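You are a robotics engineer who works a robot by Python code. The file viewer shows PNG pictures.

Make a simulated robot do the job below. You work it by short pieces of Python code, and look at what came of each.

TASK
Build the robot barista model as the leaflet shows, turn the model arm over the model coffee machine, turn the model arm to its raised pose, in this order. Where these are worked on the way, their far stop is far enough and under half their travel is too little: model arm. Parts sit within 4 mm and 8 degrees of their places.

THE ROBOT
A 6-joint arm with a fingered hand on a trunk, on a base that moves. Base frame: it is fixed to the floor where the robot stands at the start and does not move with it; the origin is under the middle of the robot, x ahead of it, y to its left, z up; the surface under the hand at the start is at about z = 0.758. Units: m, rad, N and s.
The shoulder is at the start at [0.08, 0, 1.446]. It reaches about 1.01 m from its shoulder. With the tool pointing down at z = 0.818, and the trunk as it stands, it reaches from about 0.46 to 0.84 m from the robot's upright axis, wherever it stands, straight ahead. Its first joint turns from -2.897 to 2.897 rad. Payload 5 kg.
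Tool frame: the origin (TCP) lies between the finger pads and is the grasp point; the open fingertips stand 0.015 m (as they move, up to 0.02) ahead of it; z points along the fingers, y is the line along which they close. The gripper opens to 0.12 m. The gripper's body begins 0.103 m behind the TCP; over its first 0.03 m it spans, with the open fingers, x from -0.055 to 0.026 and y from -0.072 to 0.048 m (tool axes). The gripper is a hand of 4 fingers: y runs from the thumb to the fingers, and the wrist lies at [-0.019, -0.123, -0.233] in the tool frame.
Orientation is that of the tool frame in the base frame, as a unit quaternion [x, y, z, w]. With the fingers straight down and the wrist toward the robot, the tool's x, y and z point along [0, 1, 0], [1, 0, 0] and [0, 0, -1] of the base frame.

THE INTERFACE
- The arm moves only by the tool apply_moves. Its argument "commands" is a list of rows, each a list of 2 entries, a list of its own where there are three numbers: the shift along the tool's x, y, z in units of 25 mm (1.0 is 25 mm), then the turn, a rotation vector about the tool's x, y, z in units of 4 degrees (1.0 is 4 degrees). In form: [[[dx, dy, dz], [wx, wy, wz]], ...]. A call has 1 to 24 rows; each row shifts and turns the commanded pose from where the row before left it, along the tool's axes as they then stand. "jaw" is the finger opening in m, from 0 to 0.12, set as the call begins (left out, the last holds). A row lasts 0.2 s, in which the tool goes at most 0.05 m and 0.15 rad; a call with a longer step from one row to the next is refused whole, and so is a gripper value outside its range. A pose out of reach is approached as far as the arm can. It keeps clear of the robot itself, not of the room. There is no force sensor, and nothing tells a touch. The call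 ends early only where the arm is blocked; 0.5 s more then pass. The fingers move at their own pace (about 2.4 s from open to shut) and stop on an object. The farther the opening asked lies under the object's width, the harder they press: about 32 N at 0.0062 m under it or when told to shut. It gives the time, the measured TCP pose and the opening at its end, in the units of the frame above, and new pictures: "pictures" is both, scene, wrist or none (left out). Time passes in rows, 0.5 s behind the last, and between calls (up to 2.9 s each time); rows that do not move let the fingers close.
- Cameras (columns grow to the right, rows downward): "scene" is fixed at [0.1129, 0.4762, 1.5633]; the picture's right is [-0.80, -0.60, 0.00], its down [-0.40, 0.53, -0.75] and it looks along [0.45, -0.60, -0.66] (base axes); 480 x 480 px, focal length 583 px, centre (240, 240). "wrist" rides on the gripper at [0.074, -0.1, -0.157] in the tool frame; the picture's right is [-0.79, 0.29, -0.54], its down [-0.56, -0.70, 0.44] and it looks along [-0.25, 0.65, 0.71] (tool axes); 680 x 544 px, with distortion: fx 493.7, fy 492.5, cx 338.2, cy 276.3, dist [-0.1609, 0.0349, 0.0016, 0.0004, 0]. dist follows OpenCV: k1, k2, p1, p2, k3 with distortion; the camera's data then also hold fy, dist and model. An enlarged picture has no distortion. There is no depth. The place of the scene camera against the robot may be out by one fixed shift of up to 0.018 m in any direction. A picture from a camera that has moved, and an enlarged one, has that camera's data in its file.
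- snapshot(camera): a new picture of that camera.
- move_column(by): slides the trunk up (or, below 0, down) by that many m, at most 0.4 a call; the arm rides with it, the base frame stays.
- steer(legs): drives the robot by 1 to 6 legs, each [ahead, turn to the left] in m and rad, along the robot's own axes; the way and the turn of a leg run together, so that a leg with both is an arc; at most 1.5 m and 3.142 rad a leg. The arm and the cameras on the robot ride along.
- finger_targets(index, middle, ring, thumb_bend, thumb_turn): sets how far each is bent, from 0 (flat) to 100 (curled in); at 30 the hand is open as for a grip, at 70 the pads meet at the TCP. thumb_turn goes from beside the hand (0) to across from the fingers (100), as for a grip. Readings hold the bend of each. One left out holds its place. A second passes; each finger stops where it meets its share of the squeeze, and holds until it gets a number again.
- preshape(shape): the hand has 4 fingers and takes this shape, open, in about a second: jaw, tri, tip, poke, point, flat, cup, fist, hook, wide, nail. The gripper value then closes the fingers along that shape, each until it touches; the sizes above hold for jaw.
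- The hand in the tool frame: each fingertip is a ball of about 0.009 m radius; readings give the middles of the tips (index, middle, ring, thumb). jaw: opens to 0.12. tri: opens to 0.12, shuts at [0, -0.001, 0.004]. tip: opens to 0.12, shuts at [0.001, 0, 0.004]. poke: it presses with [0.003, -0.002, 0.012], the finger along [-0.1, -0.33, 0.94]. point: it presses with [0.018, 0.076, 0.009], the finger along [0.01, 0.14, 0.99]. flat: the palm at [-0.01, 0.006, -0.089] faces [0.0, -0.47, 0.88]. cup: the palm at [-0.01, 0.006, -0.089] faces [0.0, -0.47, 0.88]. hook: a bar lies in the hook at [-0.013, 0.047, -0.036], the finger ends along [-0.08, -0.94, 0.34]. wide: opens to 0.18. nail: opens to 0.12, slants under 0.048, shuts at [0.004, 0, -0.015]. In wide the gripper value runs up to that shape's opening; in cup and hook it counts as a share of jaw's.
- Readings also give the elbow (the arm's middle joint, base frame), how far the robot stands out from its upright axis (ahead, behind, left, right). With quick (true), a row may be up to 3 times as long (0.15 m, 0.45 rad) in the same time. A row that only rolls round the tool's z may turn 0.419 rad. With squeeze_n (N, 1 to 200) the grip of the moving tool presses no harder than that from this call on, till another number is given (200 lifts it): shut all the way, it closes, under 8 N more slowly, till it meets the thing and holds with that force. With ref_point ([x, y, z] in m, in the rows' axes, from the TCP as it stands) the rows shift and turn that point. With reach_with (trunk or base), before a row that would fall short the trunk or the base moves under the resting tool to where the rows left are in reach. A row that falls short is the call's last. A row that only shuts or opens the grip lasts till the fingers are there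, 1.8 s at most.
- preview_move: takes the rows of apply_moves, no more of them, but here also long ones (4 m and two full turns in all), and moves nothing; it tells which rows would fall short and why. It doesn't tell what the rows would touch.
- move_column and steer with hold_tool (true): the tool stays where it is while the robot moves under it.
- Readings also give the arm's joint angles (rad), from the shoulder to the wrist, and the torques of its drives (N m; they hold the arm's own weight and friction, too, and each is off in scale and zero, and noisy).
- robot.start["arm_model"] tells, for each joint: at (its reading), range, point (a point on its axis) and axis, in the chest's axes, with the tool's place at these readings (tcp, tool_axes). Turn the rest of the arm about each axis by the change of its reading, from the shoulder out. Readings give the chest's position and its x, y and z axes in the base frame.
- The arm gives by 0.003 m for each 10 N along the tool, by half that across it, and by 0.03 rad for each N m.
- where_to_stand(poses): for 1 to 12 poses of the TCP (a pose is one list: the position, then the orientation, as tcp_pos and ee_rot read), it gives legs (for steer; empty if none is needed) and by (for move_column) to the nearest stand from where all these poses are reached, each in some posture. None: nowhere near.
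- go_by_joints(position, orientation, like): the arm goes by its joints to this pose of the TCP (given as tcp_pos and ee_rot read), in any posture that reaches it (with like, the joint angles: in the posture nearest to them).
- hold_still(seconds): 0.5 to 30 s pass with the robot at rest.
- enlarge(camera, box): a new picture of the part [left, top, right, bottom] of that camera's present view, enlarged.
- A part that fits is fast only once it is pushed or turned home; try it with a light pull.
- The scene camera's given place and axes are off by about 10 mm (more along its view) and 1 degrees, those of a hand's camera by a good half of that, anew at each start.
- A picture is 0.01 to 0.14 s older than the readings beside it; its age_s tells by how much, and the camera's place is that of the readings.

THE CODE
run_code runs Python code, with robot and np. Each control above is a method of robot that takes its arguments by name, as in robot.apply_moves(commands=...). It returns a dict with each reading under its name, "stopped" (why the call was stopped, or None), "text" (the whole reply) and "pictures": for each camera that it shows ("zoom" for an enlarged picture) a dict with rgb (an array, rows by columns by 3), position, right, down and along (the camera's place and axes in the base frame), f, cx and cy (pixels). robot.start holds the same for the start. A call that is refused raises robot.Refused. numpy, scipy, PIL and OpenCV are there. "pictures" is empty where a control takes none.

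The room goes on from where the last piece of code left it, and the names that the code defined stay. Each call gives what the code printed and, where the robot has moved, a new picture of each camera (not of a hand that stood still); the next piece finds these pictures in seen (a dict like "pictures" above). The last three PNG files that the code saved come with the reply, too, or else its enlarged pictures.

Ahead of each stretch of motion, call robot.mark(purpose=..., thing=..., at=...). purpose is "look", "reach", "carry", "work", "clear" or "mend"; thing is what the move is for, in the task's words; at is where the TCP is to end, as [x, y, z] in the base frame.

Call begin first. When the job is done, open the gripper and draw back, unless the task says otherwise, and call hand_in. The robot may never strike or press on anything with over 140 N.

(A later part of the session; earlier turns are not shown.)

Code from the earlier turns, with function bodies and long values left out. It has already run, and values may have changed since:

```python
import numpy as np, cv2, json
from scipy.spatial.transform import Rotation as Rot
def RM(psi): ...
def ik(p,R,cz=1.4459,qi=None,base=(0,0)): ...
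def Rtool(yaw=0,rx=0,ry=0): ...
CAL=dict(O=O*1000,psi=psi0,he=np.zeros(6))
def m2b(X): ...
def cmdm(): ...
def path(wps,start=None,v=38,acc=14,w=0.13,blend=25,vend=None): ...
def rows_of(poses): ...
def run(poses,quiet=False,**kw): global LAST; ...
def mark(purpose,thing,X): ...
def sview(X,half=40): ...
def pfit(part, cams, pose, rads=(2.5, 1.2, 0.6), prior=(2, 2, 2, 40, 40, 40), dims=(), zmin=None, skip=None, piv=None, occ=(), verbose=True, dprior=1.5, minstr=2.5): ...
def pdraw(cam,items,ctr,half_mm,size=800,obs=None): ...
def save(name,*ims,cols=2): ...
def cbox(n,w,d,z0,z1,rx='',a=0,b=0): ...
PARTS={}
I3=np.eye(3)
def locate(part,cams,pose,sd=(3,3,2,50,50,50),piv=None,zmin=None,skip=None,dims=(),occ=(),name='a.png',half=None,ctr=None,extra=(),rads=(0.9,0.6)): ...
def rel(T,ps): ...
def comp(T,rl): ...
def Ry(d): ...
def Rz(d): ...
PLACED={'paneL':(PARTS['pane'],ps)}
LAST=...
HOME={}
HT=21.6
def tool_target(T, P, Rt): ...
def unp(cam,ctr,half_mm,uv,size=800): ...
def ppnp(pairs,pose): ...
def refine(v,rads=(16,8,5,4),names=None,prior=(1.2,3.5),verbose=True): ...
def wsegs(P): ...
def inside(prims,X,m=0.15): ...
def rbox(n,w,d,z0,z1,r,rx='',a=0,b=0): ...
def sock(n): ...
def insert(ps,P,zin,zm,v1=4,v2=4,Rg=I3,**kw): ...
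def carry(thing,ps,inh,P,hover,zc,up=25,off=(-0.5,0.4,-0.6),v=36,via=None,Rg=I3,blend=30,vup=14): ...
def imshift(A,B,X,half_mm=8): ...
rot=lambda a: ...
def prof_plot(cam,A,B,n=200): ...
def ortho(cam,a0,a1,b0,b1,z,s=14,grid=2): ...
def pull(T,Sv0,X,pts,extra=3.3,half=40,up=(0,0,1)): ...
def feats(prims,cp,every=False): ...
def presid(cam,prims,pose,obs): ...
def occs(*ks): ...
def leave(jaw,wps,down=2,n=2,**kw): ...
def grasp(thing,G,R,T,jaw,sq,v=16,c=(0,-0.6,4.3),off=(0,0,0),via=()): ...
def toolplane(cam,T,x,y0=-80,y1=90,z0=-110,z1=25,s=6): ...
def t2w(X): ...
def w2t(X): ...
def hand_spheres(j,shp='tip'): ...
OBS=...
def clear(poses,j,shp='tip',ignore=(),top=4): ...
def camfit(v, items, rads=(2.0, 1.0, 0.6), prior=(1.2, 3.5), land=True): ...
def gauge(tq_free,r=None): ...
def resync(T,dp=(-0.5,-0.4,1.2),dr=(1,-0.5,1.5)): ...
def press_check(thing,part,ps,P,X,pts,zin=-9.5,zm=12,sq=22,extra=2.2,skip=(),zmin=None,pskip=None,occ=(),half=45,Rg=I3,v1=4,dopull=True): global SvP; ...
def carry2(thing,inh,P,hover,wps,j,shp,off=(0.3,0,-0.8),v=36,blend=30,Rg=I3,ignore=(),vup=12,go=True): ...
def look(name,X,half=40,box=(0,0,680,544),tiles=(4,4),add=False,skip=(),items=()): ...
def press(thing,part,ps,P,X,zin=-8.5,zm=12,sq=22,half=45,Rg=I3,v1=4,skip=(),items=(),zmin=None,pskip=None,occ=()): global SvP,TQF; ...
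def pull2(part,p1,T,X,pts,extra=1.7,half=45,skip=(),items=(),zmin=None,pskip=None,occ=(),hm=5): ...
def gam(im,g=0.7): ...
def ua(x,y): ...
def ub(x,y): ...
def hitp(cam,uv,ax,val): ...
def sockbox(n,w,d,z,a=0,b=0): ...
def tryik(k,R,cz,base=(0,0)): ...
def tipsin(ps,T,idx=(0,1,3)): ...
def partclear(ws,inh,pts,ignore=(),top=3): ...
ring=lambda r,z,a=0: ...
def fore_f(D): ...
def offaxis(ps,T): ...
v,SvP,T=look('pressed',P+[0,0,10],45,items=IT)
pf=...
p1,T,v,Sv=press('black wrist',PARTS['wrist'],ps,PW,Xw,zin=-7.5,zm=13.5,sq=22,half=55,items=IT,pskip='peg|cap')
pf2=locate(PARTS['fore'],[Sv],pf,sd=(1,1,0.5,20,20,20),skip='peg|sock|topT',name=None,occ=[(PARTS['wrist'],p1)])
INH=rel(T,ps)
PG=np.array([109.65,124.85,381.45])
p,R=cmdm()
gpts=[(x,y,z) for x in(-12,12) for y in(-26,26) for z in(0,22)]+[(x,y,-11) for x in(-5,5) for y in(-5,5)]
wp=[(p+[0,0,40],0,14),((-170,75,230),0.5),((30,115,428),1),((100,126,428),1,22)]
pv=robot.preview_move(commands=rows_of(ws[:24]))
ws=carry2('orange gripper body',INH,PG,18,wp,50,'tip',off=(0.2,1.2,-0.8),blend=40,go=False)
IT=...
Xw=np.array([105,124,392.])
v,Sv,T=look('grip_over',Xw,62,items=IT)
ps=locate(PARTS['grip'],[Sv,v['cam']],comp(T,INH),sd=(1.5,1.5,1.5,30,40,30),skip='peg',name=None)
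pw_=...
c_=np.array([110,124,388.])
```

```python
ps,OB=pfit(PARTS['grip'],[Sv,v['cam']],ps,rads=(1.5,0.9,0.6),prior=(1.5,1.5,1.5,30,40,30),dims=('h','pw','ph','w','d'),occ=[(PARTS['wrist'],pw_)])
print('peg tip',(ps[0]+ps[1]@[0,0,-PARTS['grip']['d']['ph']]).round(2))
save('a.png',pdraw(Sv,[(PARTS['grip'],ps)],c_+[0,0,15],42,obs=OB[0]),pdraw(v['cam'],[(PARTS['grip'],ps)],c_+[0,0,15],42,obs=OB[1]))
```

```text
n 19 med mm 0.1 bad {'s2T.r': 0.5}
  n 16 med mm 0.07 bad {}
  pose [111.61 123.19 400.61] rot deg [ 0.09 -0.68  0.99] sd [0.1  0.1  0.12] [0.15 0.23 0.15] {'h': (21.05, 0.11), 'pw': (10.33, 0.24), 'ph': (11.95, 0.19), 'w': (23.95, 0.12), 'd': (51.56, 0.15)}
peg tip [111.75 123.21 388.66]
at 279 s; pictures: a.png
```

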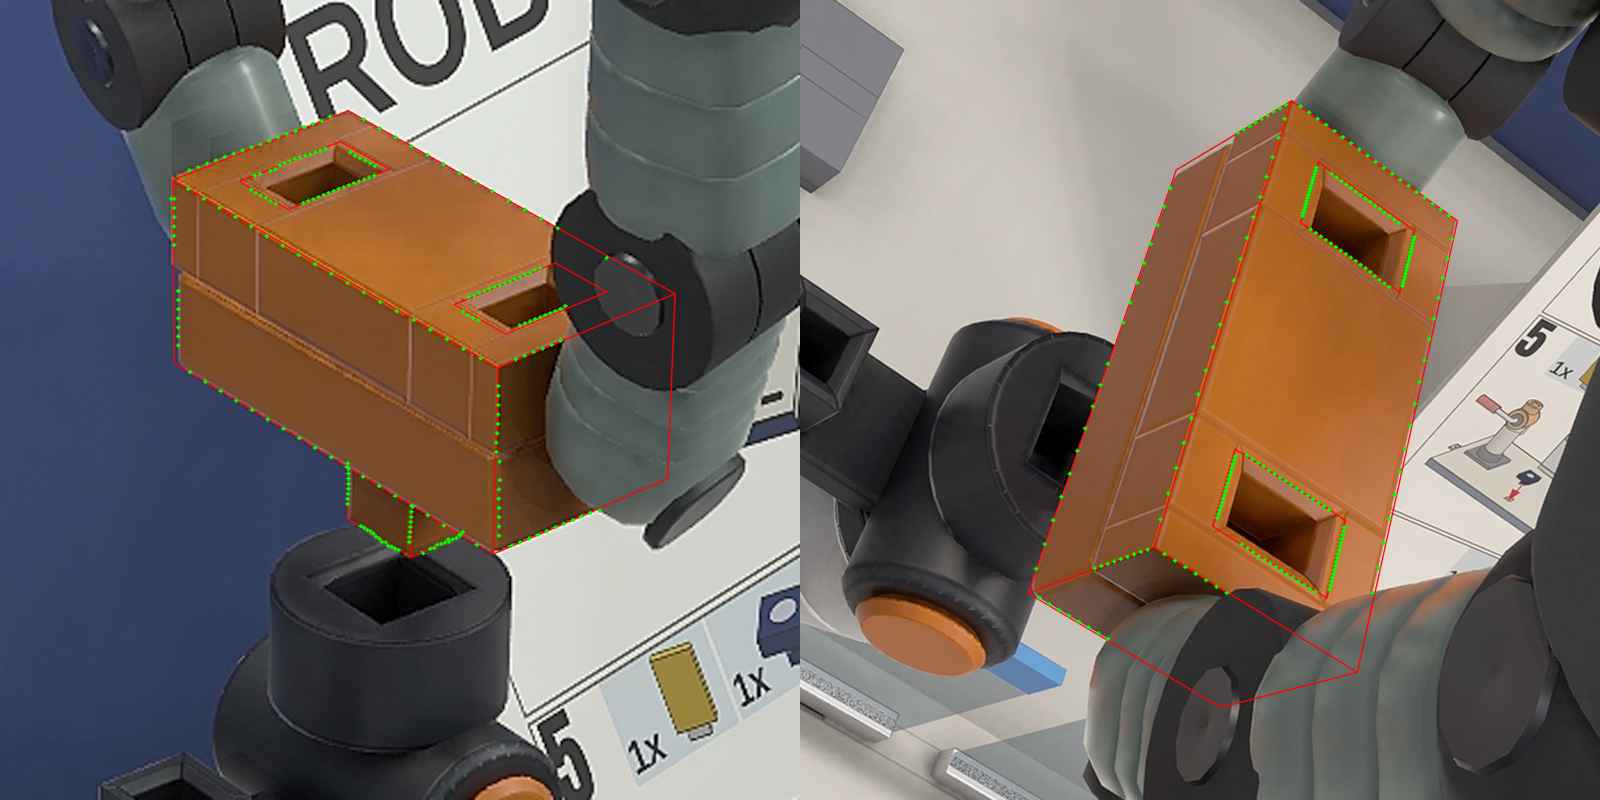

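```python
PG=np.array([109.85,125.0,381.35]); RgT=Rz(-0.4)
p1,T,v,Sv=press('orange gripper body',PARTS['grip'],ps,PG+[0,0,0.8],Xw,zin=-8,zm=13,sq=22,half=62,items=IT,pskip='peg',Rg=RgT,v1=3)
pw2=locate(PARTS['wrist'],[Sv],pw_,sd=(1,1,0.5,10,10,10),skip='peg|hub|sock|topT',name=None,occ=[(PARTS['grip'],p1)])
save('a.png',*[pdraw(c,[(PARTS['grip'],p1),(PARTS['wrist'],pw2)],Xw-[0,0,5],50) for c in (Sv,v['cam'])])
```

```text
t=280.8 stop=None tcp=[111.5 126.7 398.7] err=[ 2.  -3.3  8.6] rerr=[11.  1.  2.] open=44.1 chest=1.551 q=[0.325, 0.185, 0.0, 2.168, -0.009, -1.682, -0.066]
   tips [[0.0, 30.8, 5.7], [-11.2, -2.4, -69.0], [-33.1, -6.4, -77.9], [-1.9, -33.9, 2.6]] tq [-1.48, 9.36, -0.4, 2.99, 0.09, 0.2, 0.01]
  press N -13.4 [ 2.  -2.  13.7]
  camfit dp [-1.13 -0.99 -1.27] dr [ 0.6 -0.9 -0.2] tool [110.83 127.04 397.58] vs cmd [ 1.33 -3.    7.47] [(8, np.float64(0.12)), (14, np.float64(0.04)), (5, np.float64(0.07)), (10, np.float64(0.05)), (13, np.float64(0.17))] 36 0.17
  tool vis [110.83 127.04 397.58] vs cmd [ 1.33 -3.    7.47] [12.3 -1.9  3. ] vs read [-0.6  0.3 -1.1]
  search [ 0.4 -0.3  0.1  4.2 -4.2 -2.8] score 0.42
  n 15 med mm 0.06 bad {'s2T.r': 0.5}
  pose [110.33 124.64 382.41] rot deg [-0.01 -0.78 -0.44] sd [0.21 0.24 0.17] [0.16 0.34 0.21] {}
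  search [ 0.2 -0.2 -0.2 -3.4  1.7  4.4] score 0.34
  n 18 med mm 0.09 bad {'brkT.r': 0.4, 'brkT.l': 0.4}
  pose [109.66 124.82 346.69] rot deg [-0.25  1.32 -0.26] sd [0.45 0.49 0.38] [0.36 0.34 0.33] {}
at 281 s; pictures: scene, wrist, a.png
```

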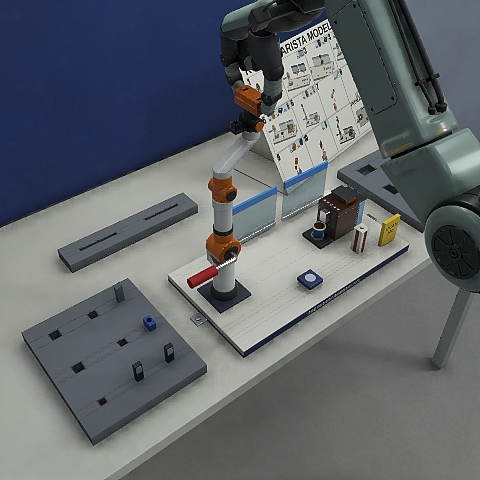

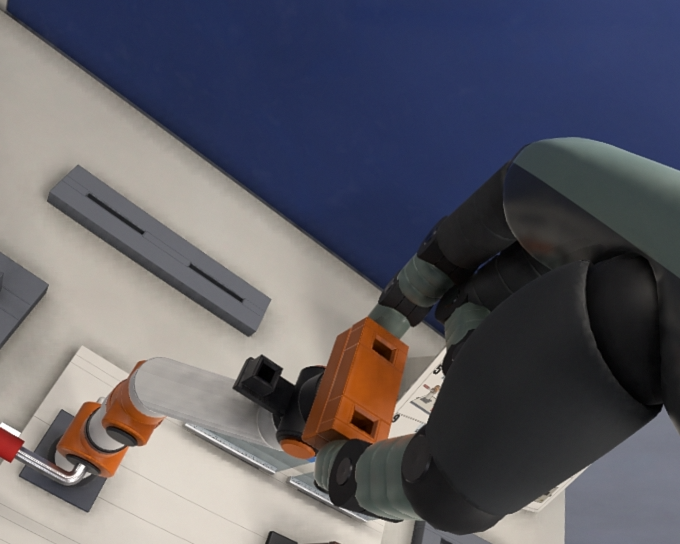

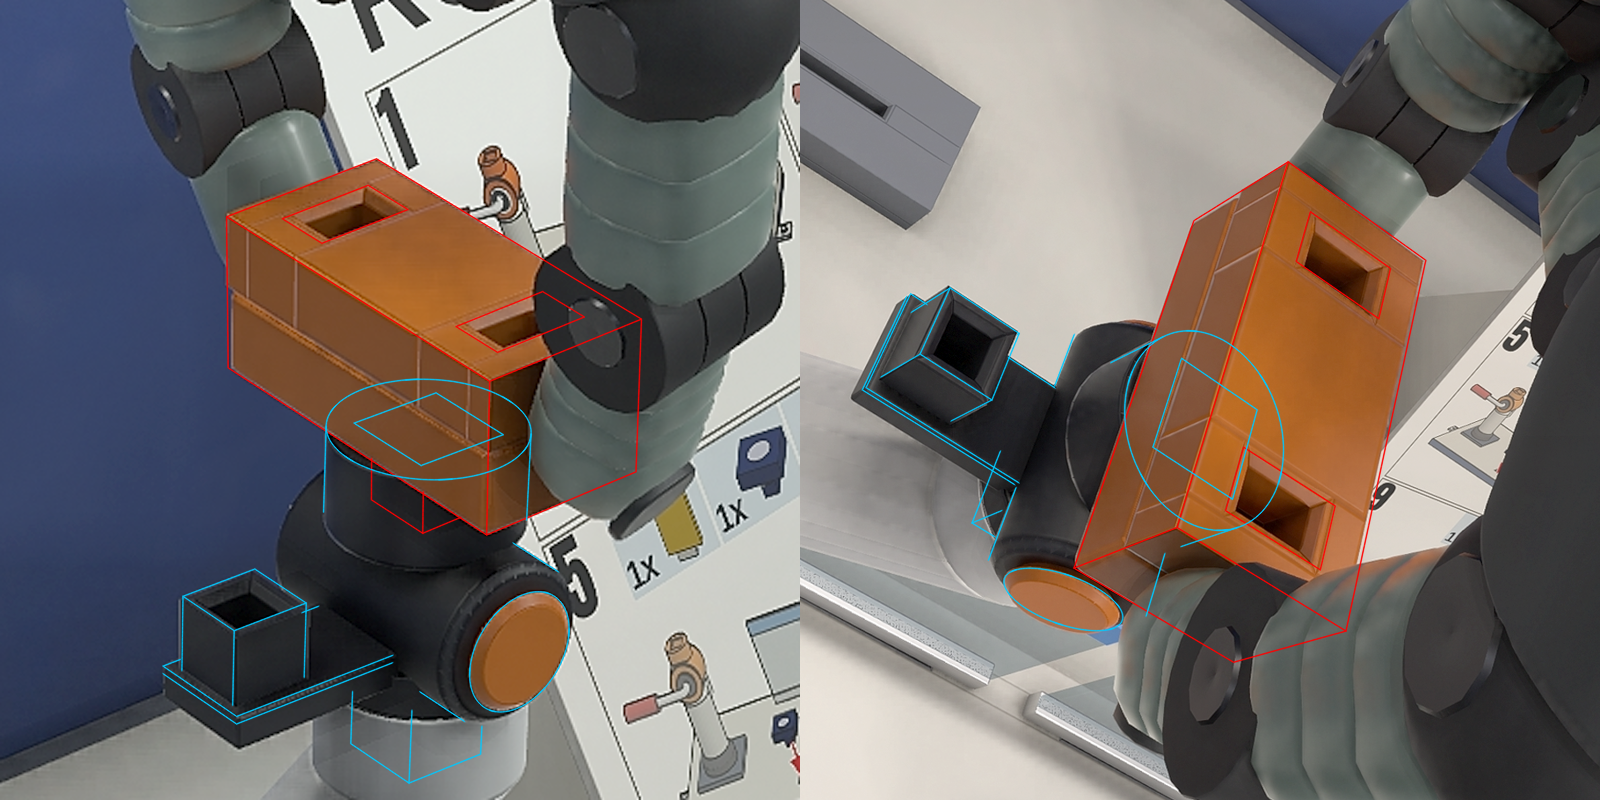

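```python
pts=[p1[0]+[0,17,21],p1[0]+[-12,-10,10],p1[0]+[-12,15,10],pw2[0]+[-29,0,19],pw2[0]+[0,-19,11]]
p2,T,v,Sv=pull2(PARTS['grip'],p1,T,Xw,pts,extra=2.2,half=62,items=IT,pskip='peg',hm=7)
```

```text
t=281.7 stop=None tcp=[109.5 127.3 400.1] err=[-0.  -2.7  0.1] rerr=[4. 2. 5.] open=44.1 chest=1.5494 q=[0.325, 0.192, 0.0, 2.173, -0.007, -1.702, -0.068]
   tips [[0.0, 30.8, 5.7], [-11.2, -2.4, -69.0], [-33.1, -6.4, -77.9], [-1.9, -33.9, 2.6]] tq [0.94, 17.79, -0.38, 10.38, 0.03, 2.33, 0.13]
  pull N 4.8 [ 0.9 -0.9 -4.8]
  camfit dp [-0.68 -1.04 -1.36] dr [ 2.4 -1.8 -2.3] tool [110.51 127.08 399.16] vs cmd [ 1.01 -2.96 -0.85] [(9, np.float64(0.15)), (14, np.float64(0.13)), (5, np.float64(0.04)), (10, np.float64(0.1)), (13, np.float64(0.29))] 35 0.22
  tool vis [110.51 127.08 399.16] vs cmd [ 1.01 -2.96 -0.85] [ 4.2 -0.5  4.3] vs read [ 1.  -0.2 -0.9]
  image shift [([-1.07, -0.15], 0.95), ([-1.18, -0.19], 0.917), ([-1.07, -0.06], 0.764), ([-0.83, -0.02], 0.977), ([-0.64, -0.51], 0.973)]
  search [ -0.6   0.4   0.2  -6.1 -10.3  -8.1] score 0.41
  n 15 med mm 0.08 bad {'s2T.r': 0.5}
  pose [109.6  125.11 382.68] rot deg [-0.33 -1.43 -0.73] sd [0.2  0.24 0.17] [0.15 0.33 0.2 ] {}
at 282 s; pictures: scene, wrist, b.png
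```

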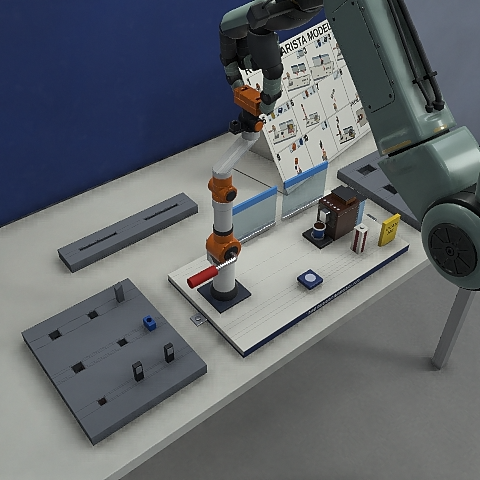

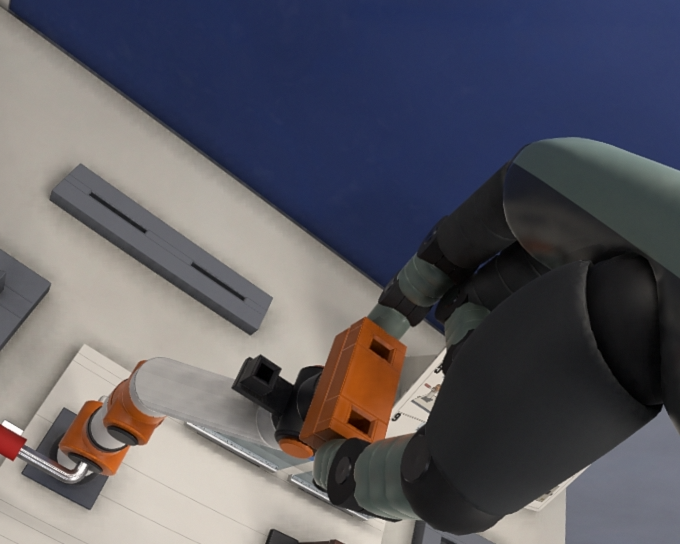

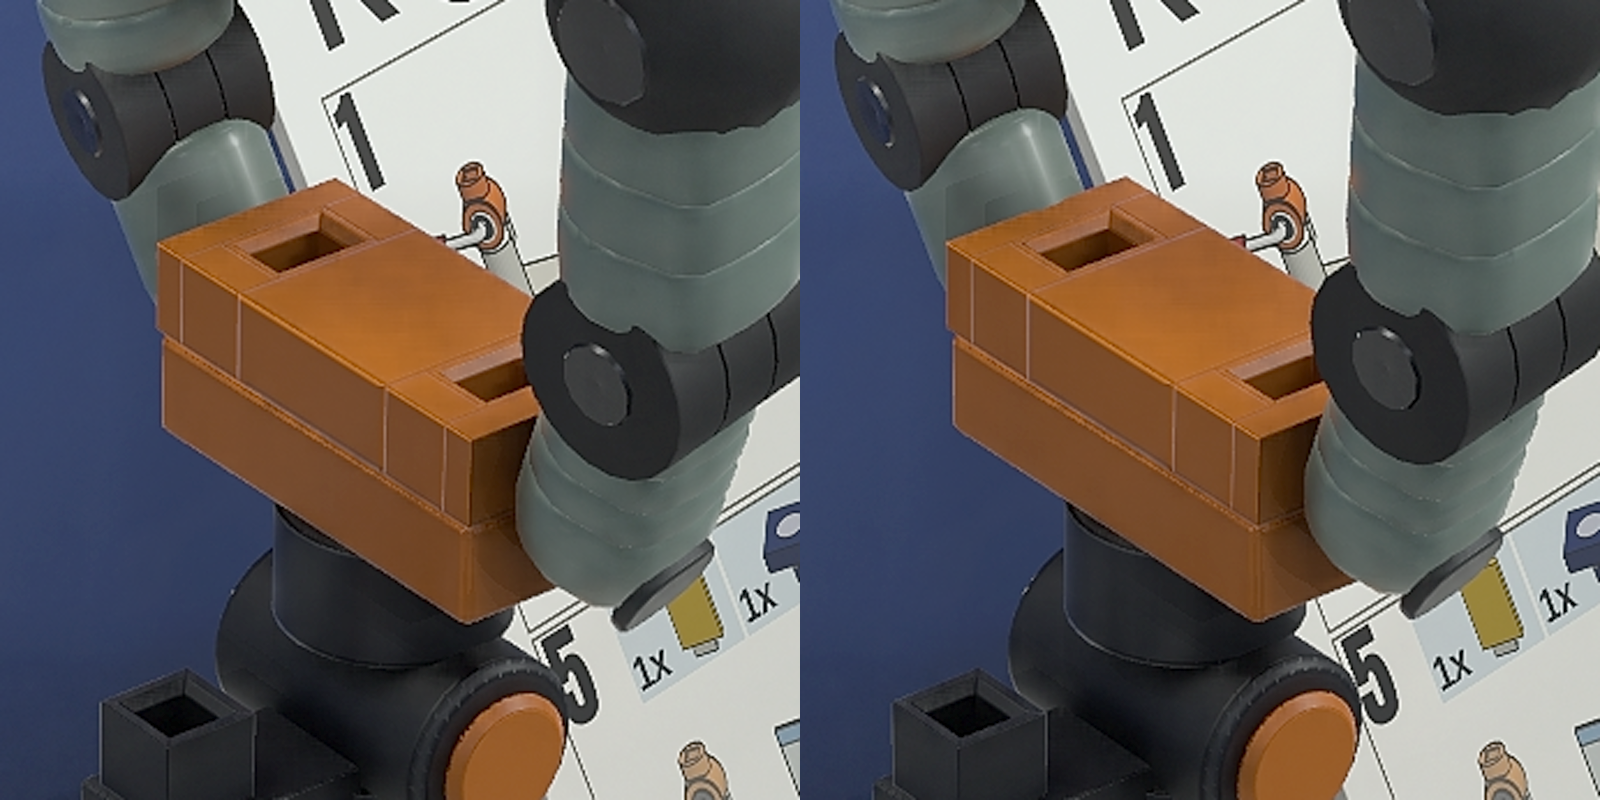

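```python
pp=[pf[0]+[47,-10,48],pf[0]+[55,-13,55],pw2[0]+[-33,-5,10],pw2[0]+[0,-19,11],pw2[0]+[-9,-9,23],p1[0]+[-12,-25,2],p1[0]+[-12,25,2]]
print(imshift(SvP,Sv,pp,5))
c_=np.array([106,122,352.]); save('b.png',pdraw(SvP,[],c_,22),pdraw(Sv,[],c_,22))
```

```text
[([-0.76, -0.19], 0.989), ([-0.85, -0.13], 0.998), ([-0.85, 0.01], 0.96), ([-0.96, -0.14], 0.972), ([-0.93, 0.23], 0.954), ([-0.93, -0.23], 0.985), ([-1.04, -0.15], 0.972)]
at 282 s; pictures: b.png
```

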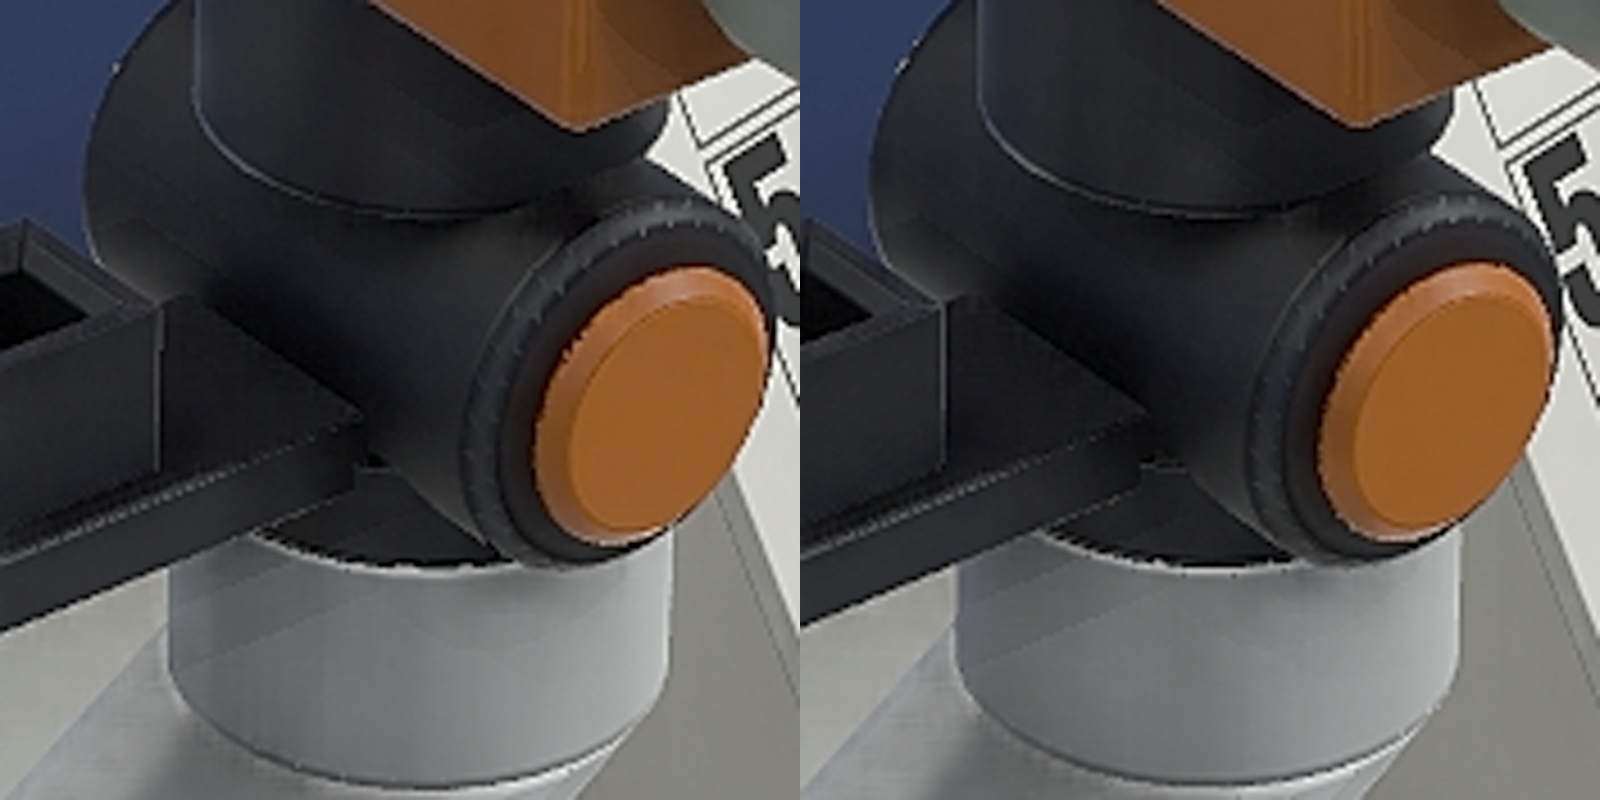

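```python
PARTS['grip']['d']['h']=21.05
PLACED['grip']=(PARTS['grip'],(np.array([109.9,124.9,382.5]),Rot.from_rotvec(np.radians([-0.1,-0.9,-0.55])).as_matrix()))
OBS['gripP']=np.array([97.6,121.9,99,150.7,381.4,403.7])
RC=Ry(-15)@Rtool(0,-1)
G=HOME['cam']+[0,0,10.0]; pt=G-RC@np.array([0.9,-1.2,4.0]); p,R=cmdm()
wps=[(p+[-30,0,6],R),(np.array([-20,135,380.]),RC),(np.array([-110,141,230.]),RC),(pt+[-5,0,36],RC,22)]
ws=path(wps,start=(p-[0,0,2],R),v=42,blend=45); clear(ws,61,'tip',top=8)
q=np.array(LAST['joint angles'])
for w_ in ws[::3]+[(pt,RC)]:
    o=ik(m2b(w_[0]),RM(CAL['psi'])@w_[1],1.55,q); print(w_[0].round(0),np.round(o[0],2),o[1])
clear([(pt,RC)],32,'tip',top=6); clear([(pt,RC)],20,'tip',top=6)
```

```text
clearance [('gripP', (-0.2, 'thumb', 0)), ('wrist', (13.1, 'thumb', 0)), ('post', (26.3, 'index', 17)), ('fin2T', (27.6, 'thumb', 17)), ('camT', (30.8, 'thumb', 17)), ('brk', (31.5, 'thumb', 0)), ('trayL', (36.6, 'index', 17)), ('fore2', (45.7, 'thumb', 0))] rows 18
[ 97. 130. 401.] [ 0.29  0.2   0.    2.16 -0.04 -1.71 -0.04] 1.1847345204676552e-12
[ 34. 132. 394.] [ 0.07  0.2   0.    2.13 -0.24 -1.69  0.04] 2.120287034129066e-11
[-42. 136. 343.] [-0.16  0.2   0.    1.94 -0.45 -1.58  0.19] 5.57996876245483e-13
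[-97. 140. 248.] [-0.27  0.2   0.    1.66 -0.52 -1.37  0.41] 6.50457326435916e-10
[-106.  141.  167.] [-0.29  0.2   0.    1.42 -0.56 -1.17  0.55] 1.6041952237210234e-14
[-102.  141.  104.] [-0.28  0.22  0.    1.2  -0.62 -1.    0.67] 8.093895510591828e-11
[-95. 141.  36.] [-0.26  0.3   0.    0.87 -0.74 -0.8   0.85] 7.768203498008786e-11
  clearance [('trayL', (0.3, 'index', 0)), ('camT', (4.0, 'thumb', 0)), ('table', (21.9, 'index', 0)), ('lever', (27.6, 'palm', 0)), ('post', (28.7, 'index', 0)), ('fin2T', (28.8, 'thumb', 0))] rows 1
  clearance [('camT', (-2.0, 'thumb', 0)), ('trayL', (0.2, 'index', 0)), ('table', (21.8, 'index', 0)), ('lever', (27.6, 'palm', 0)), ('post', (31.2, 'index', 0)), ('fin2T', (32.0, 'thumb', 0))] rows 1
at 282 s; pictures: none, as the robot has not moved
```

```python
full=[(p-[0,0,2],R)]*2+ws
mark('clear','orange gripper body',wps[0][0]); r=run(full[:5],jaw=0.066,quiet=True) if False else None
mark('reach','blue camera',pt)
r=run(full,jaw=0.066)
v,Sv,T=look('cam_hover',G,40)
ps=locate(PARTS['cam'],[v['cam']],(HOME['cam'],I3),sd=(2,2,0.3,3,3,40),zmin=HT,skip='peg',name=None)
St=sview(np.array([100,125,380.]),62)
pg=locate(PARTS['grip'],[St],PLACED['grip'][1],sd=(1,1,0.5,10,10,10),skip='peg',name=None)
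pw3=locate(PARTS['wrist'],[St],pw_,sd=(1,1,0.5,10,10,10),skip='peg|hub|sock|topT',name=None,occ=[(PARTS['grip'],pg)])
save('a.png',pdraw(St,[(PARTS['grip'],pg),(PARTS['wrist'],pw3)],np.array([100,125,375.]),50),pdraw(v['cam'],[(PARTS['cam'],ps)],G,40))
```

```text
t=286.2 stop=None tcp=[-100.8  139.5   75.3] err=[-0.7 -1.9  3.6] rerr=[ 2.  6. -0.] open=66.0 chest=1.5496 q=[-0.274, 0.241, 0.0, 1.082, -0.654, -0.92, 0.74]
   tips [[0.5, 41.4, 5.3], [-10.9, -3.6, -55.5], [-33.2, -8.2, -66.6], [0.0, -44.1, 4.0]] tq [-0.07, 17.1, -0.5, 9.56, -1.08, 0.79, 0.05]
cam_hover n 26 med 0.2 bad {'rkT.f#0': 1.7} dp [ 0.71  0.79 -1.04] dr [-1.4  0.8  0.5] sd [0.1  0.09 0.06 0.19 0.25 0.32]
  tool vis [-99.39 141.32  73.49] vs cmd [ 0.68 -0.1   1.77] [ 1.7  2.1 -0.4] vs read [ 1.4  1.8 -1.8]
  search [ 0.3  0.5 -0.2  0.7 -2.2 -3.8] score 0.5
  n 11 med mm 0.07 bad {}
  pose [-94.66 140.73  21.32] rot deg [ 0.05 -0.18  0.15] sd [0.19 0.16 0.25] [0.16 0.17 0.63] {}
  search [ 0.1 -0.2 -0.1  4.9  9.4  1.9] score 0.55
  n 17 med mm 0.07 bad {}
  pose [109.92 124.76 382.49] rot deg [ 0.06 -0.29 -0.38] sd [0.42 0.5  0.35] [0.15 0.3  0.2 ] {}
  search [ 0.   0.  -0.1  0.2  0.2  1.2] score 0.33
  n 18 med mm 0.07 bad {'brkV.fl': -0.5}
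  pose [109.48 125.05 346.85] rot deg [-0.01  1.14 -0.12] sd [0.44 0.49 0.38] [0.36 0.34 0.36] {}
at 286 s; pictures: scene, wrist, a.png
```

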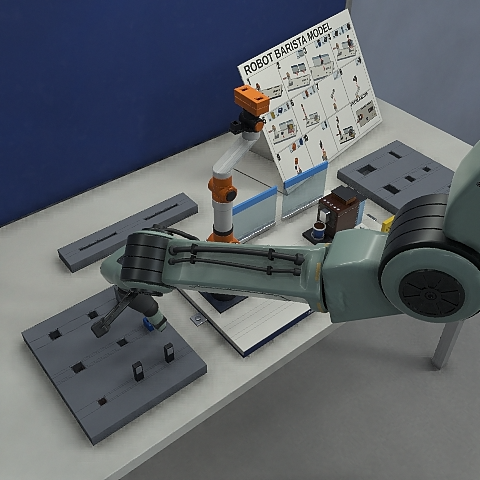

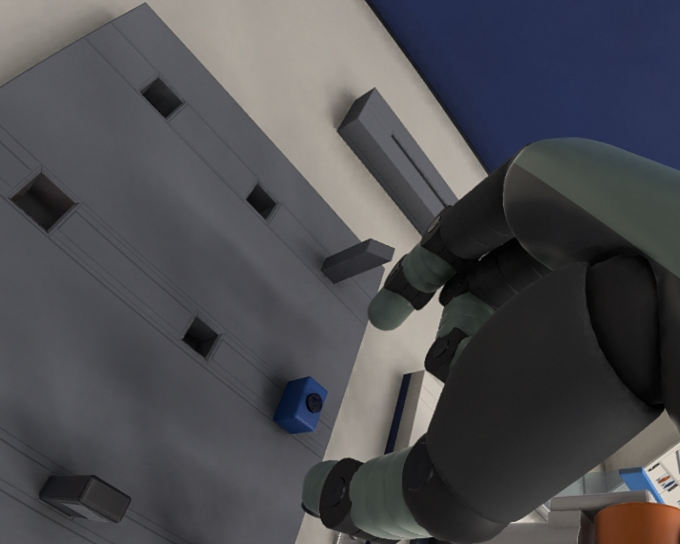

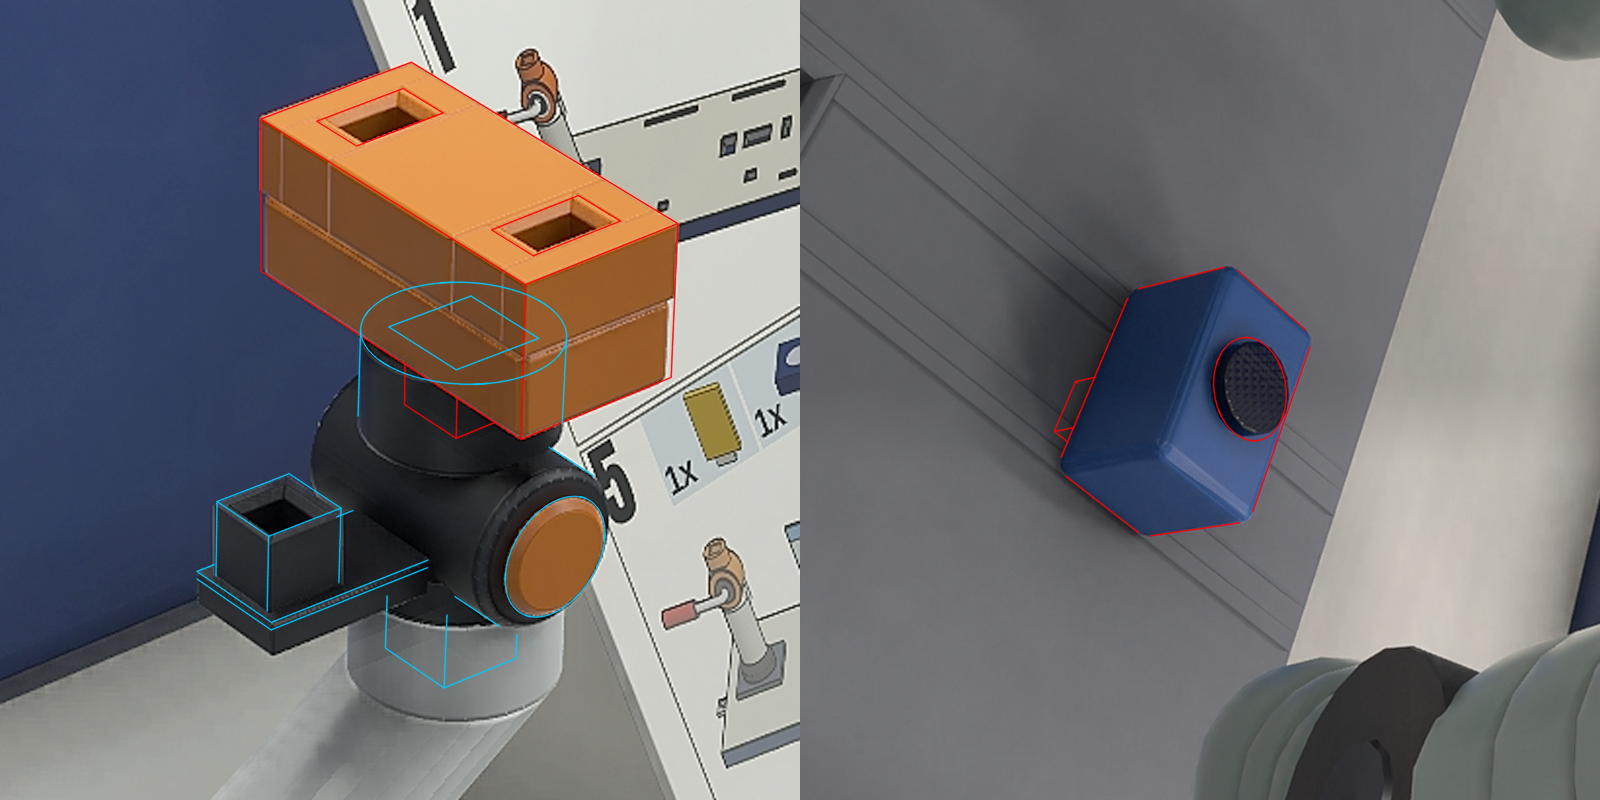

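```python
PLACED['grip']=(PARTS['grip'],pg); PLACED['wrist']=(PARTS['wrist'],pw3); ST=St
G=ps[0]+[0,0,10.0]
r=grasp('blue camera',G,RC,T,0.031,14,c=(0.7,-1.2,4.0),v=12)
v,Sv,T=look('cam_held',G,40)
ps=locate(PARTS['cam'],[v['cam']],ps,sd=(1,1,0.5,15,15,30),zmin=HT,skip='peg',name=None); print(tipsin(ps,T,(0,3)))
INH=rel(T,ps); print(INH[0].round(2))
save('a.png',*[pdraw(c,[(PARTS['cam'],ps)],G,40) for c in (Sv,v['cam'])])
```

```text
t=287.4 stop=None tcp=[-97.7 141.1  38.3] err=[-2.  -0.9  4.7] rerr=[ 5.  9. -1.] open=30.8 chest=1.5512 q=[-0.265, 0.293, 0.0, 0.885, -0.728, -0.803, 0.85]
   tips [[0.9, 23.0, 4.7], [-10.9, -3.6, -55.5], [-32.9, -9.0, -65.1], [-1.0, -25.7, 4.1]] tq [0.95, 16.61, -0.32, 6.9, -0.75, 0.57, 0.13]
t=288.3 stop=None tcp=[-94.9 143.6  38.5] err=[0.8 1.6 4.9] rerr=[ 7.  8. -2.] open=16.1 chest=1.5494 q=[-0.265, 0.293, 0.0, 0.887, -0.733, -0.801, 0.855]
   tips [[1.2, 17.4, 5.9], [-10.9, -3.6, -55.5], [-33.5, -8.3, -65.8], [-1.5, -21.5, 3.7]] tq [0.31, 15.75, -0.79, 6.38, -0.58, 0.41, 0.1]
cam_held n 23 med 0.29 bad {'rkT.f#0': 2.2, 'rkT.f#1': 2.3} dp [ 1.02  1.21 -0.17] dr [1.1 0.1 1.6] sd [0.13 0.11 0.05 0.21 0.38 0.38]
  tool vis [-95.65 143.15  37.63] vs cmd [0.07 1.19 4.01] [ 7.8  8.5 -0.5] vs read [-0.7 -0.4 -0.8]
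  search [ 0.4  0.6 -0.2  1.5 -8.7 -0.1] score 0.35
  n 8 med mm 0.05 bad {'lensT.0': -0.4}
  pose [-94.09 141.37  21.05] rot deg [ 0.74 -1.53  0.72] sd [0.34 0.36 0.37] [0.49 0.53 0.84] {}
[[-0.8, 19.5, 10.7], [1.0, -19.5, 13.1]]
[ 2.68 -2.17 16.39]
at 288 s; pictures: scene, wrist, a.png
```

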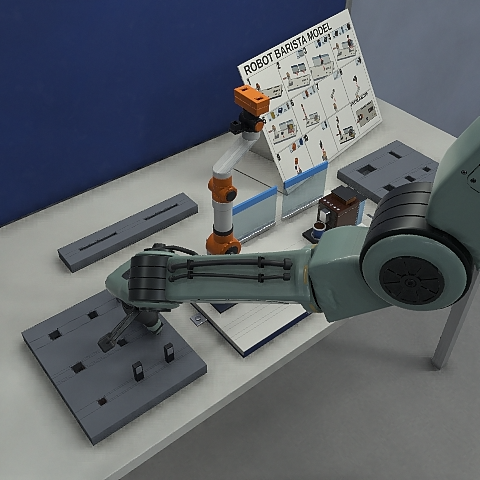

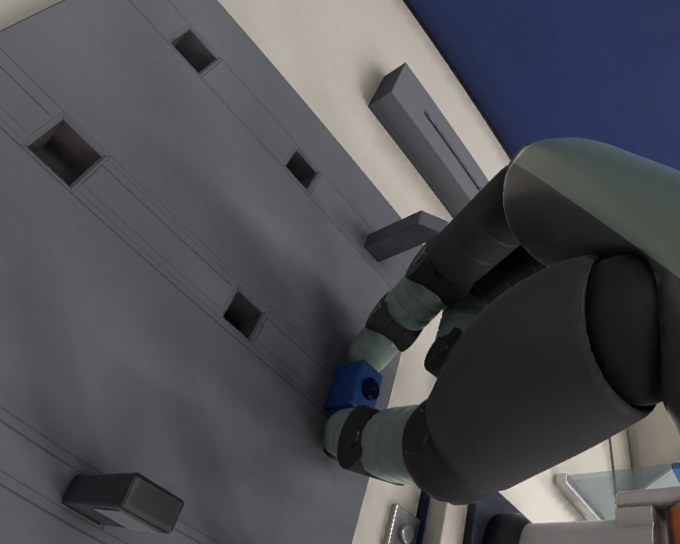

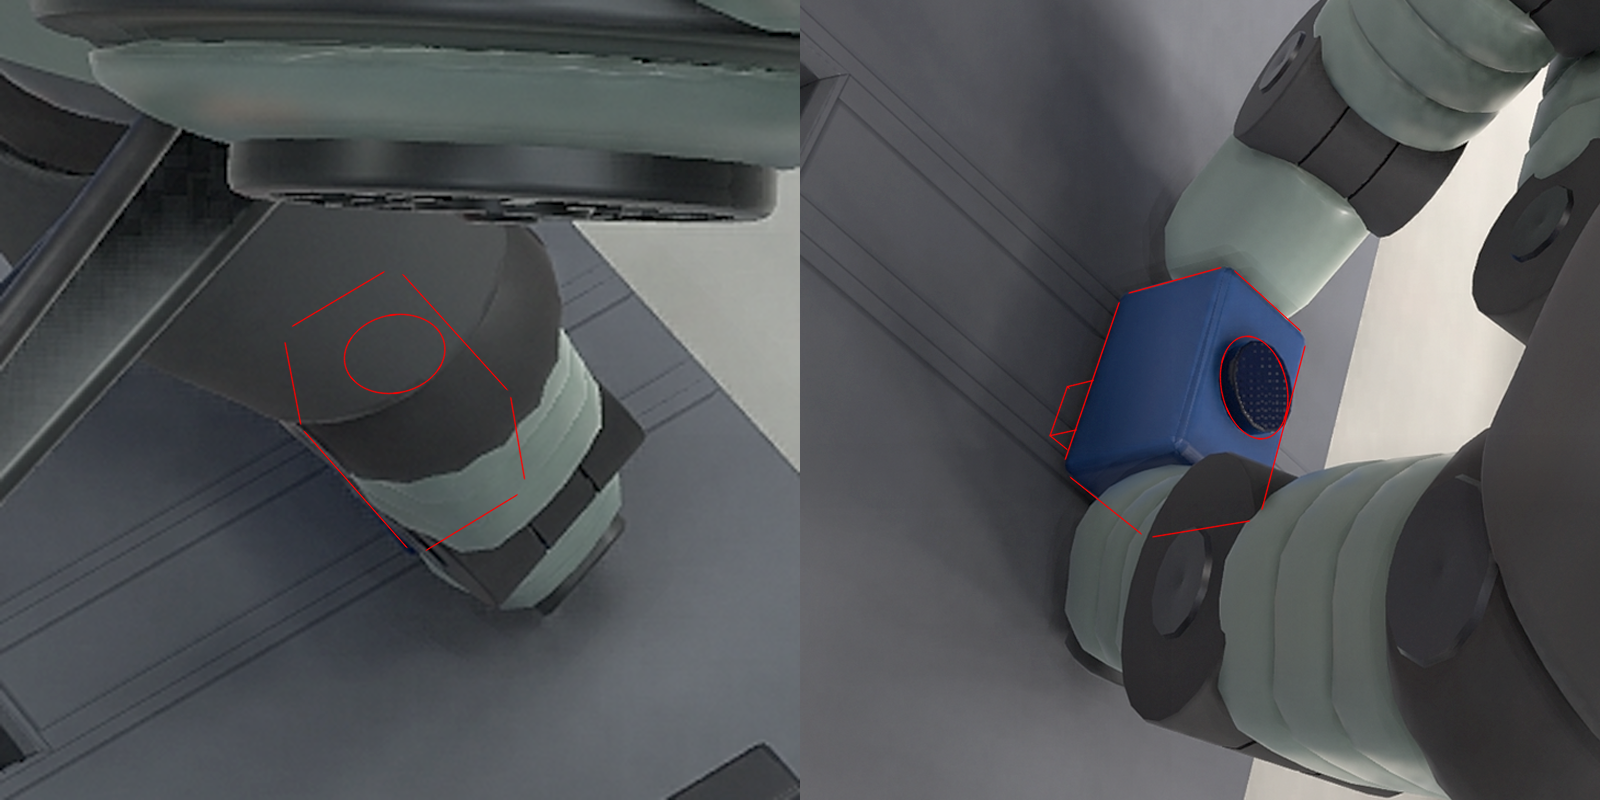

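```python
PC=pw3[0]+pw3[1]@[-29.02,0,19.8]; print(PC.round(2)); p,R=cmdm(); OBS.pop('camT',None)
cpts=[(x,y,z) for x in(-7,7) for y in(-11,11) for z in(0,17)]+[(x,y,-11) for x in(-3,3) for y in(-3,3)]
ps0=(ps[0],Rot.from_rotvec(np.radians([0.3,-0.7,0.5])).as_matrix()); INH=rel(T,ps0)
wp=[(p+[-2,0,45],0,13),((-85,138,230),0.5),((15,128,398),1),((66,127,408),1,20)]
ws=carry2('blue camera',INH,PC,17,wp,18,'tip',off=(-1.2,2.0,-0.5),blend=40,go=False,Rg=Rz(-0.3)); partclear(ws[3:],INH,cpts,top=4)
print(np.array([w_[0] for w_ in ws]).round(0).tolist())
mark('carry','blue camera',ws[-1][0]-[0,0,17]); ref=run(ws)
IT=IT[:4]+[(PARTS['wrist'],pw3,'peg|sock|topT|hub'),(PARTS['grip'],pg,'peg')]
Xw=np.array([88,124,380.])
v,Sv,T=look('cam_over',Xw,55,items=IT)
ps=locate(PARTS['cam'],[Sv,v['cam']],comp(T,INH),sd=(1.5,1.5,1.5,40,60,40),skip='peg',name=None); print(tipsin(ps,T,(0,3)))
save('a.png',*[pdraw(c,[(PARTS['cam'],ps),(PARTS['wrist'],pw3)],np.array([81,125,380.]),32) for c in (Sv,v['cam'])])
```

```text
[ 80.86 125.12 367.23]
  clearance [('gripP', (9.2, 'thumb', 16)), ('wrist', (14.0, 'thumb', 16)), ('brk', (21.1, 'thumb', 16)), ('trayL', (38.6, 'index', 0))] rows 17
  part clearance [('brk', (5.5, 15)), ('wrist', (10.0, 15)), ('gripP', (10.9, 15)), ('fore2', (25.7, 15))]
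[[-96.0, 142.0, 45.0], [-97.0, 142.0, 57.0], [-97.0, 142.0, 74.0], [-96.0, 142.0, 95.0], [-94.0, 141.0, 120.0], [-91.0, 140.0, 154.0], [-89.0, 139.0, 188.0], [-84.0, 138.0, 216.0], [-75.0, 137.0, 244.0], [-61.0, 136.0, 270.0], [-44.0, 134.0, 299.0], [-26.0, 132.0, 329.0], [-9.0, 130.0, 358.0], [5.0, 129.0, 381.0], [21.0, 128.0, 396.0], [41.0, 127.0, 403.0], [58.0, 127.0, 406.0], [70.0, 128.0, 405.0], [78.0, 129.0, 400.0]]
t=292.5 stop=None tcp=[ 78.6 127.9 402.6] err=[ 0.3 -1.1  2.3] rerr=[ 3.  3. -0.] open=15.6 chest=1.5494 q=[0.129, 0.19, 0.0, 2.166, -0.276, -1.695, -0.075]
   tips [[2.4, 16.1, 5.8], [-10.4, -2.7, -69.2], [-33.7, -4.9, -78.0], [1.4, -20.7, 2.6]] tq [-0.68, 15.4, -0.85, 8.68, -0.62, 1.49, 0.11]
  camfit dp [-0.84  0.11 -0.39] dr [ 0.4 -1.3  0.6] tool [ 78.79 127.21 401.69] vs cmd [ 0.45 -1.8   1.37] [(8, np.float64(0.09)), (16, np.float64(0.06)), (6, np.float64(0.1)), (12, np.float64(0.07)), (14, np.float64(0.16)), (9, np.float64(0.09))] 39 0.2
  tool vis [ 78.79 127.21 401.69] vs cmd [ 0.45 -1.8   1.37] [3.5 1.  2.5] vs read [ 0.2 -0.7 -0.9]
  search [ -1.2   0.1   0.5  14.4  -4.5 -31.8] score 0.33
  n 5 med mm 0.06 bad {}
  n 11 med mm 0.13 bad {'lensT.2': 0.5}
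  pose [ 78.93 125.29 385.62] rot deg [ 0.82 -0.46 -1.76] sd [0.26 0.3  0.26] [0.54 0.54 0.75] {}
[[-1.4, 18.3, 10.0], [-0.4, -18.5, 13.0]]
at 292 s; pictures: scene, wrist, a.png
```

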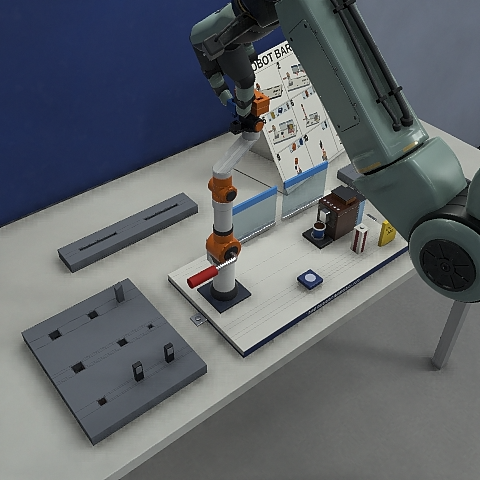

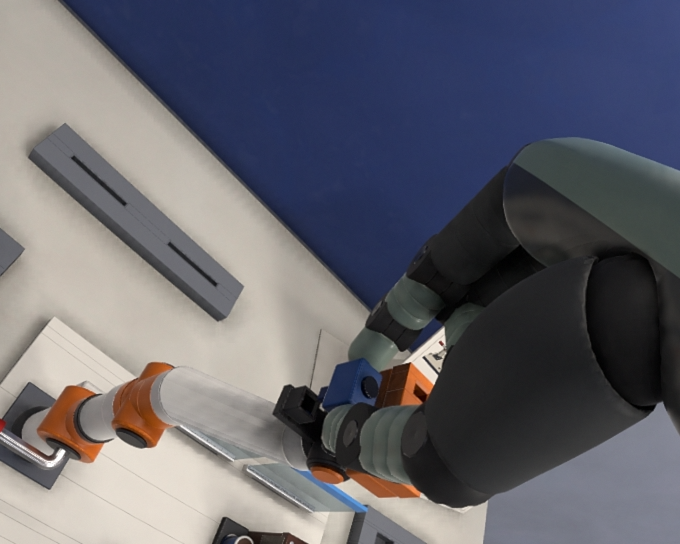

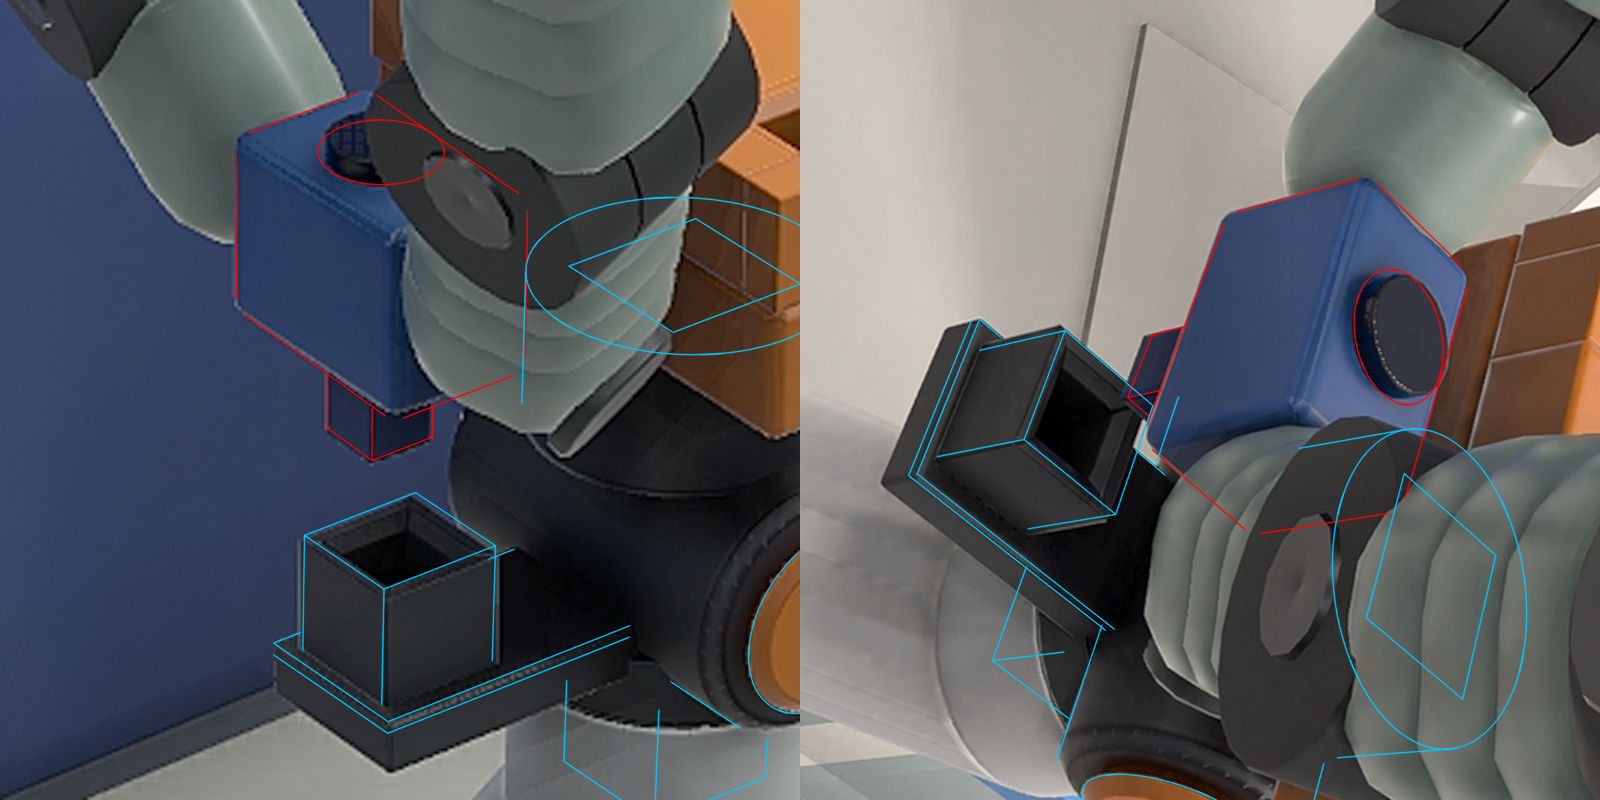

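```python
PARTS['brk']=dict(d=dict(w=11.6,dd=11.6,h=9.8,s=9.3),h=14,c=(0,0,-3),f=lambda D:[cbox('brk',D['w'],D['dd'],-D['h'],0,'T|V'),sockbox('sock',D['s'],D['s'],0)])
PARTS['cam']['d'].update(rl=4.3,hl=18.3)
ps,OB=pfit(PARTS['cam'],[Sv,v['cam']],ps,rads=(0.9,0.6),prior=(1,1,1,20,20,20),dims=('rl','hl','pw','ph'),occ=[(PARTS['wrist'],pw3)])
pb,OB2=pfit(PARTS['brk'],[Sv,v['cam']],(PC-[0,0,0.2],Rz(-0.3)),rads=(0.8,0.5),prior=(1,1,1,5,5,10),dims=('w','dd','s'),occ=[(PARTS['cam'],ps)])
print('peg tip',(ps[0]+ps[1]@[0,0,-PARTS['cam']['d']['ph']]).round(2))
save('a.png',*[pdraw(c,[(PARTS['cam'],ps),(PARTS['brk'],pb)],np.array([80,125,378.]),24) for c in (Sv,v['cam'])])
```

```text
n 12 med mm 0.1 bad {}
  n 15 med mm 0.03 bad {}
  pose [ 78.53 124.95 385.82] rot deg [-0.41  0.9  -2.26] sd [0.19 0.19 0.2 ] [0.46 0.49 0.56] {'rl': (4.36, 0.06), 'hl': (17.98, 0.13), 'pw': (5.97, 0.14), 'ph': (8.35, 0.2)}
  n 10 med mm 0.08 bad {'sockT.l': 0.8}
  n 11 med mm 0.06 bad {}
  pose [ 80.96 125.29 366.38] rot deg [-0.19 -0.03 -0.46] sd [0.13 0.13 0.16] [0.26 0.26 0.39] {'w': (11.43, 0.1), 'dd': (11.58, 0.1), 's': (11.27, 0.11)}
peg tip [ 78.39 124.89 377.46]
at 292 s; pictures: a.png
```

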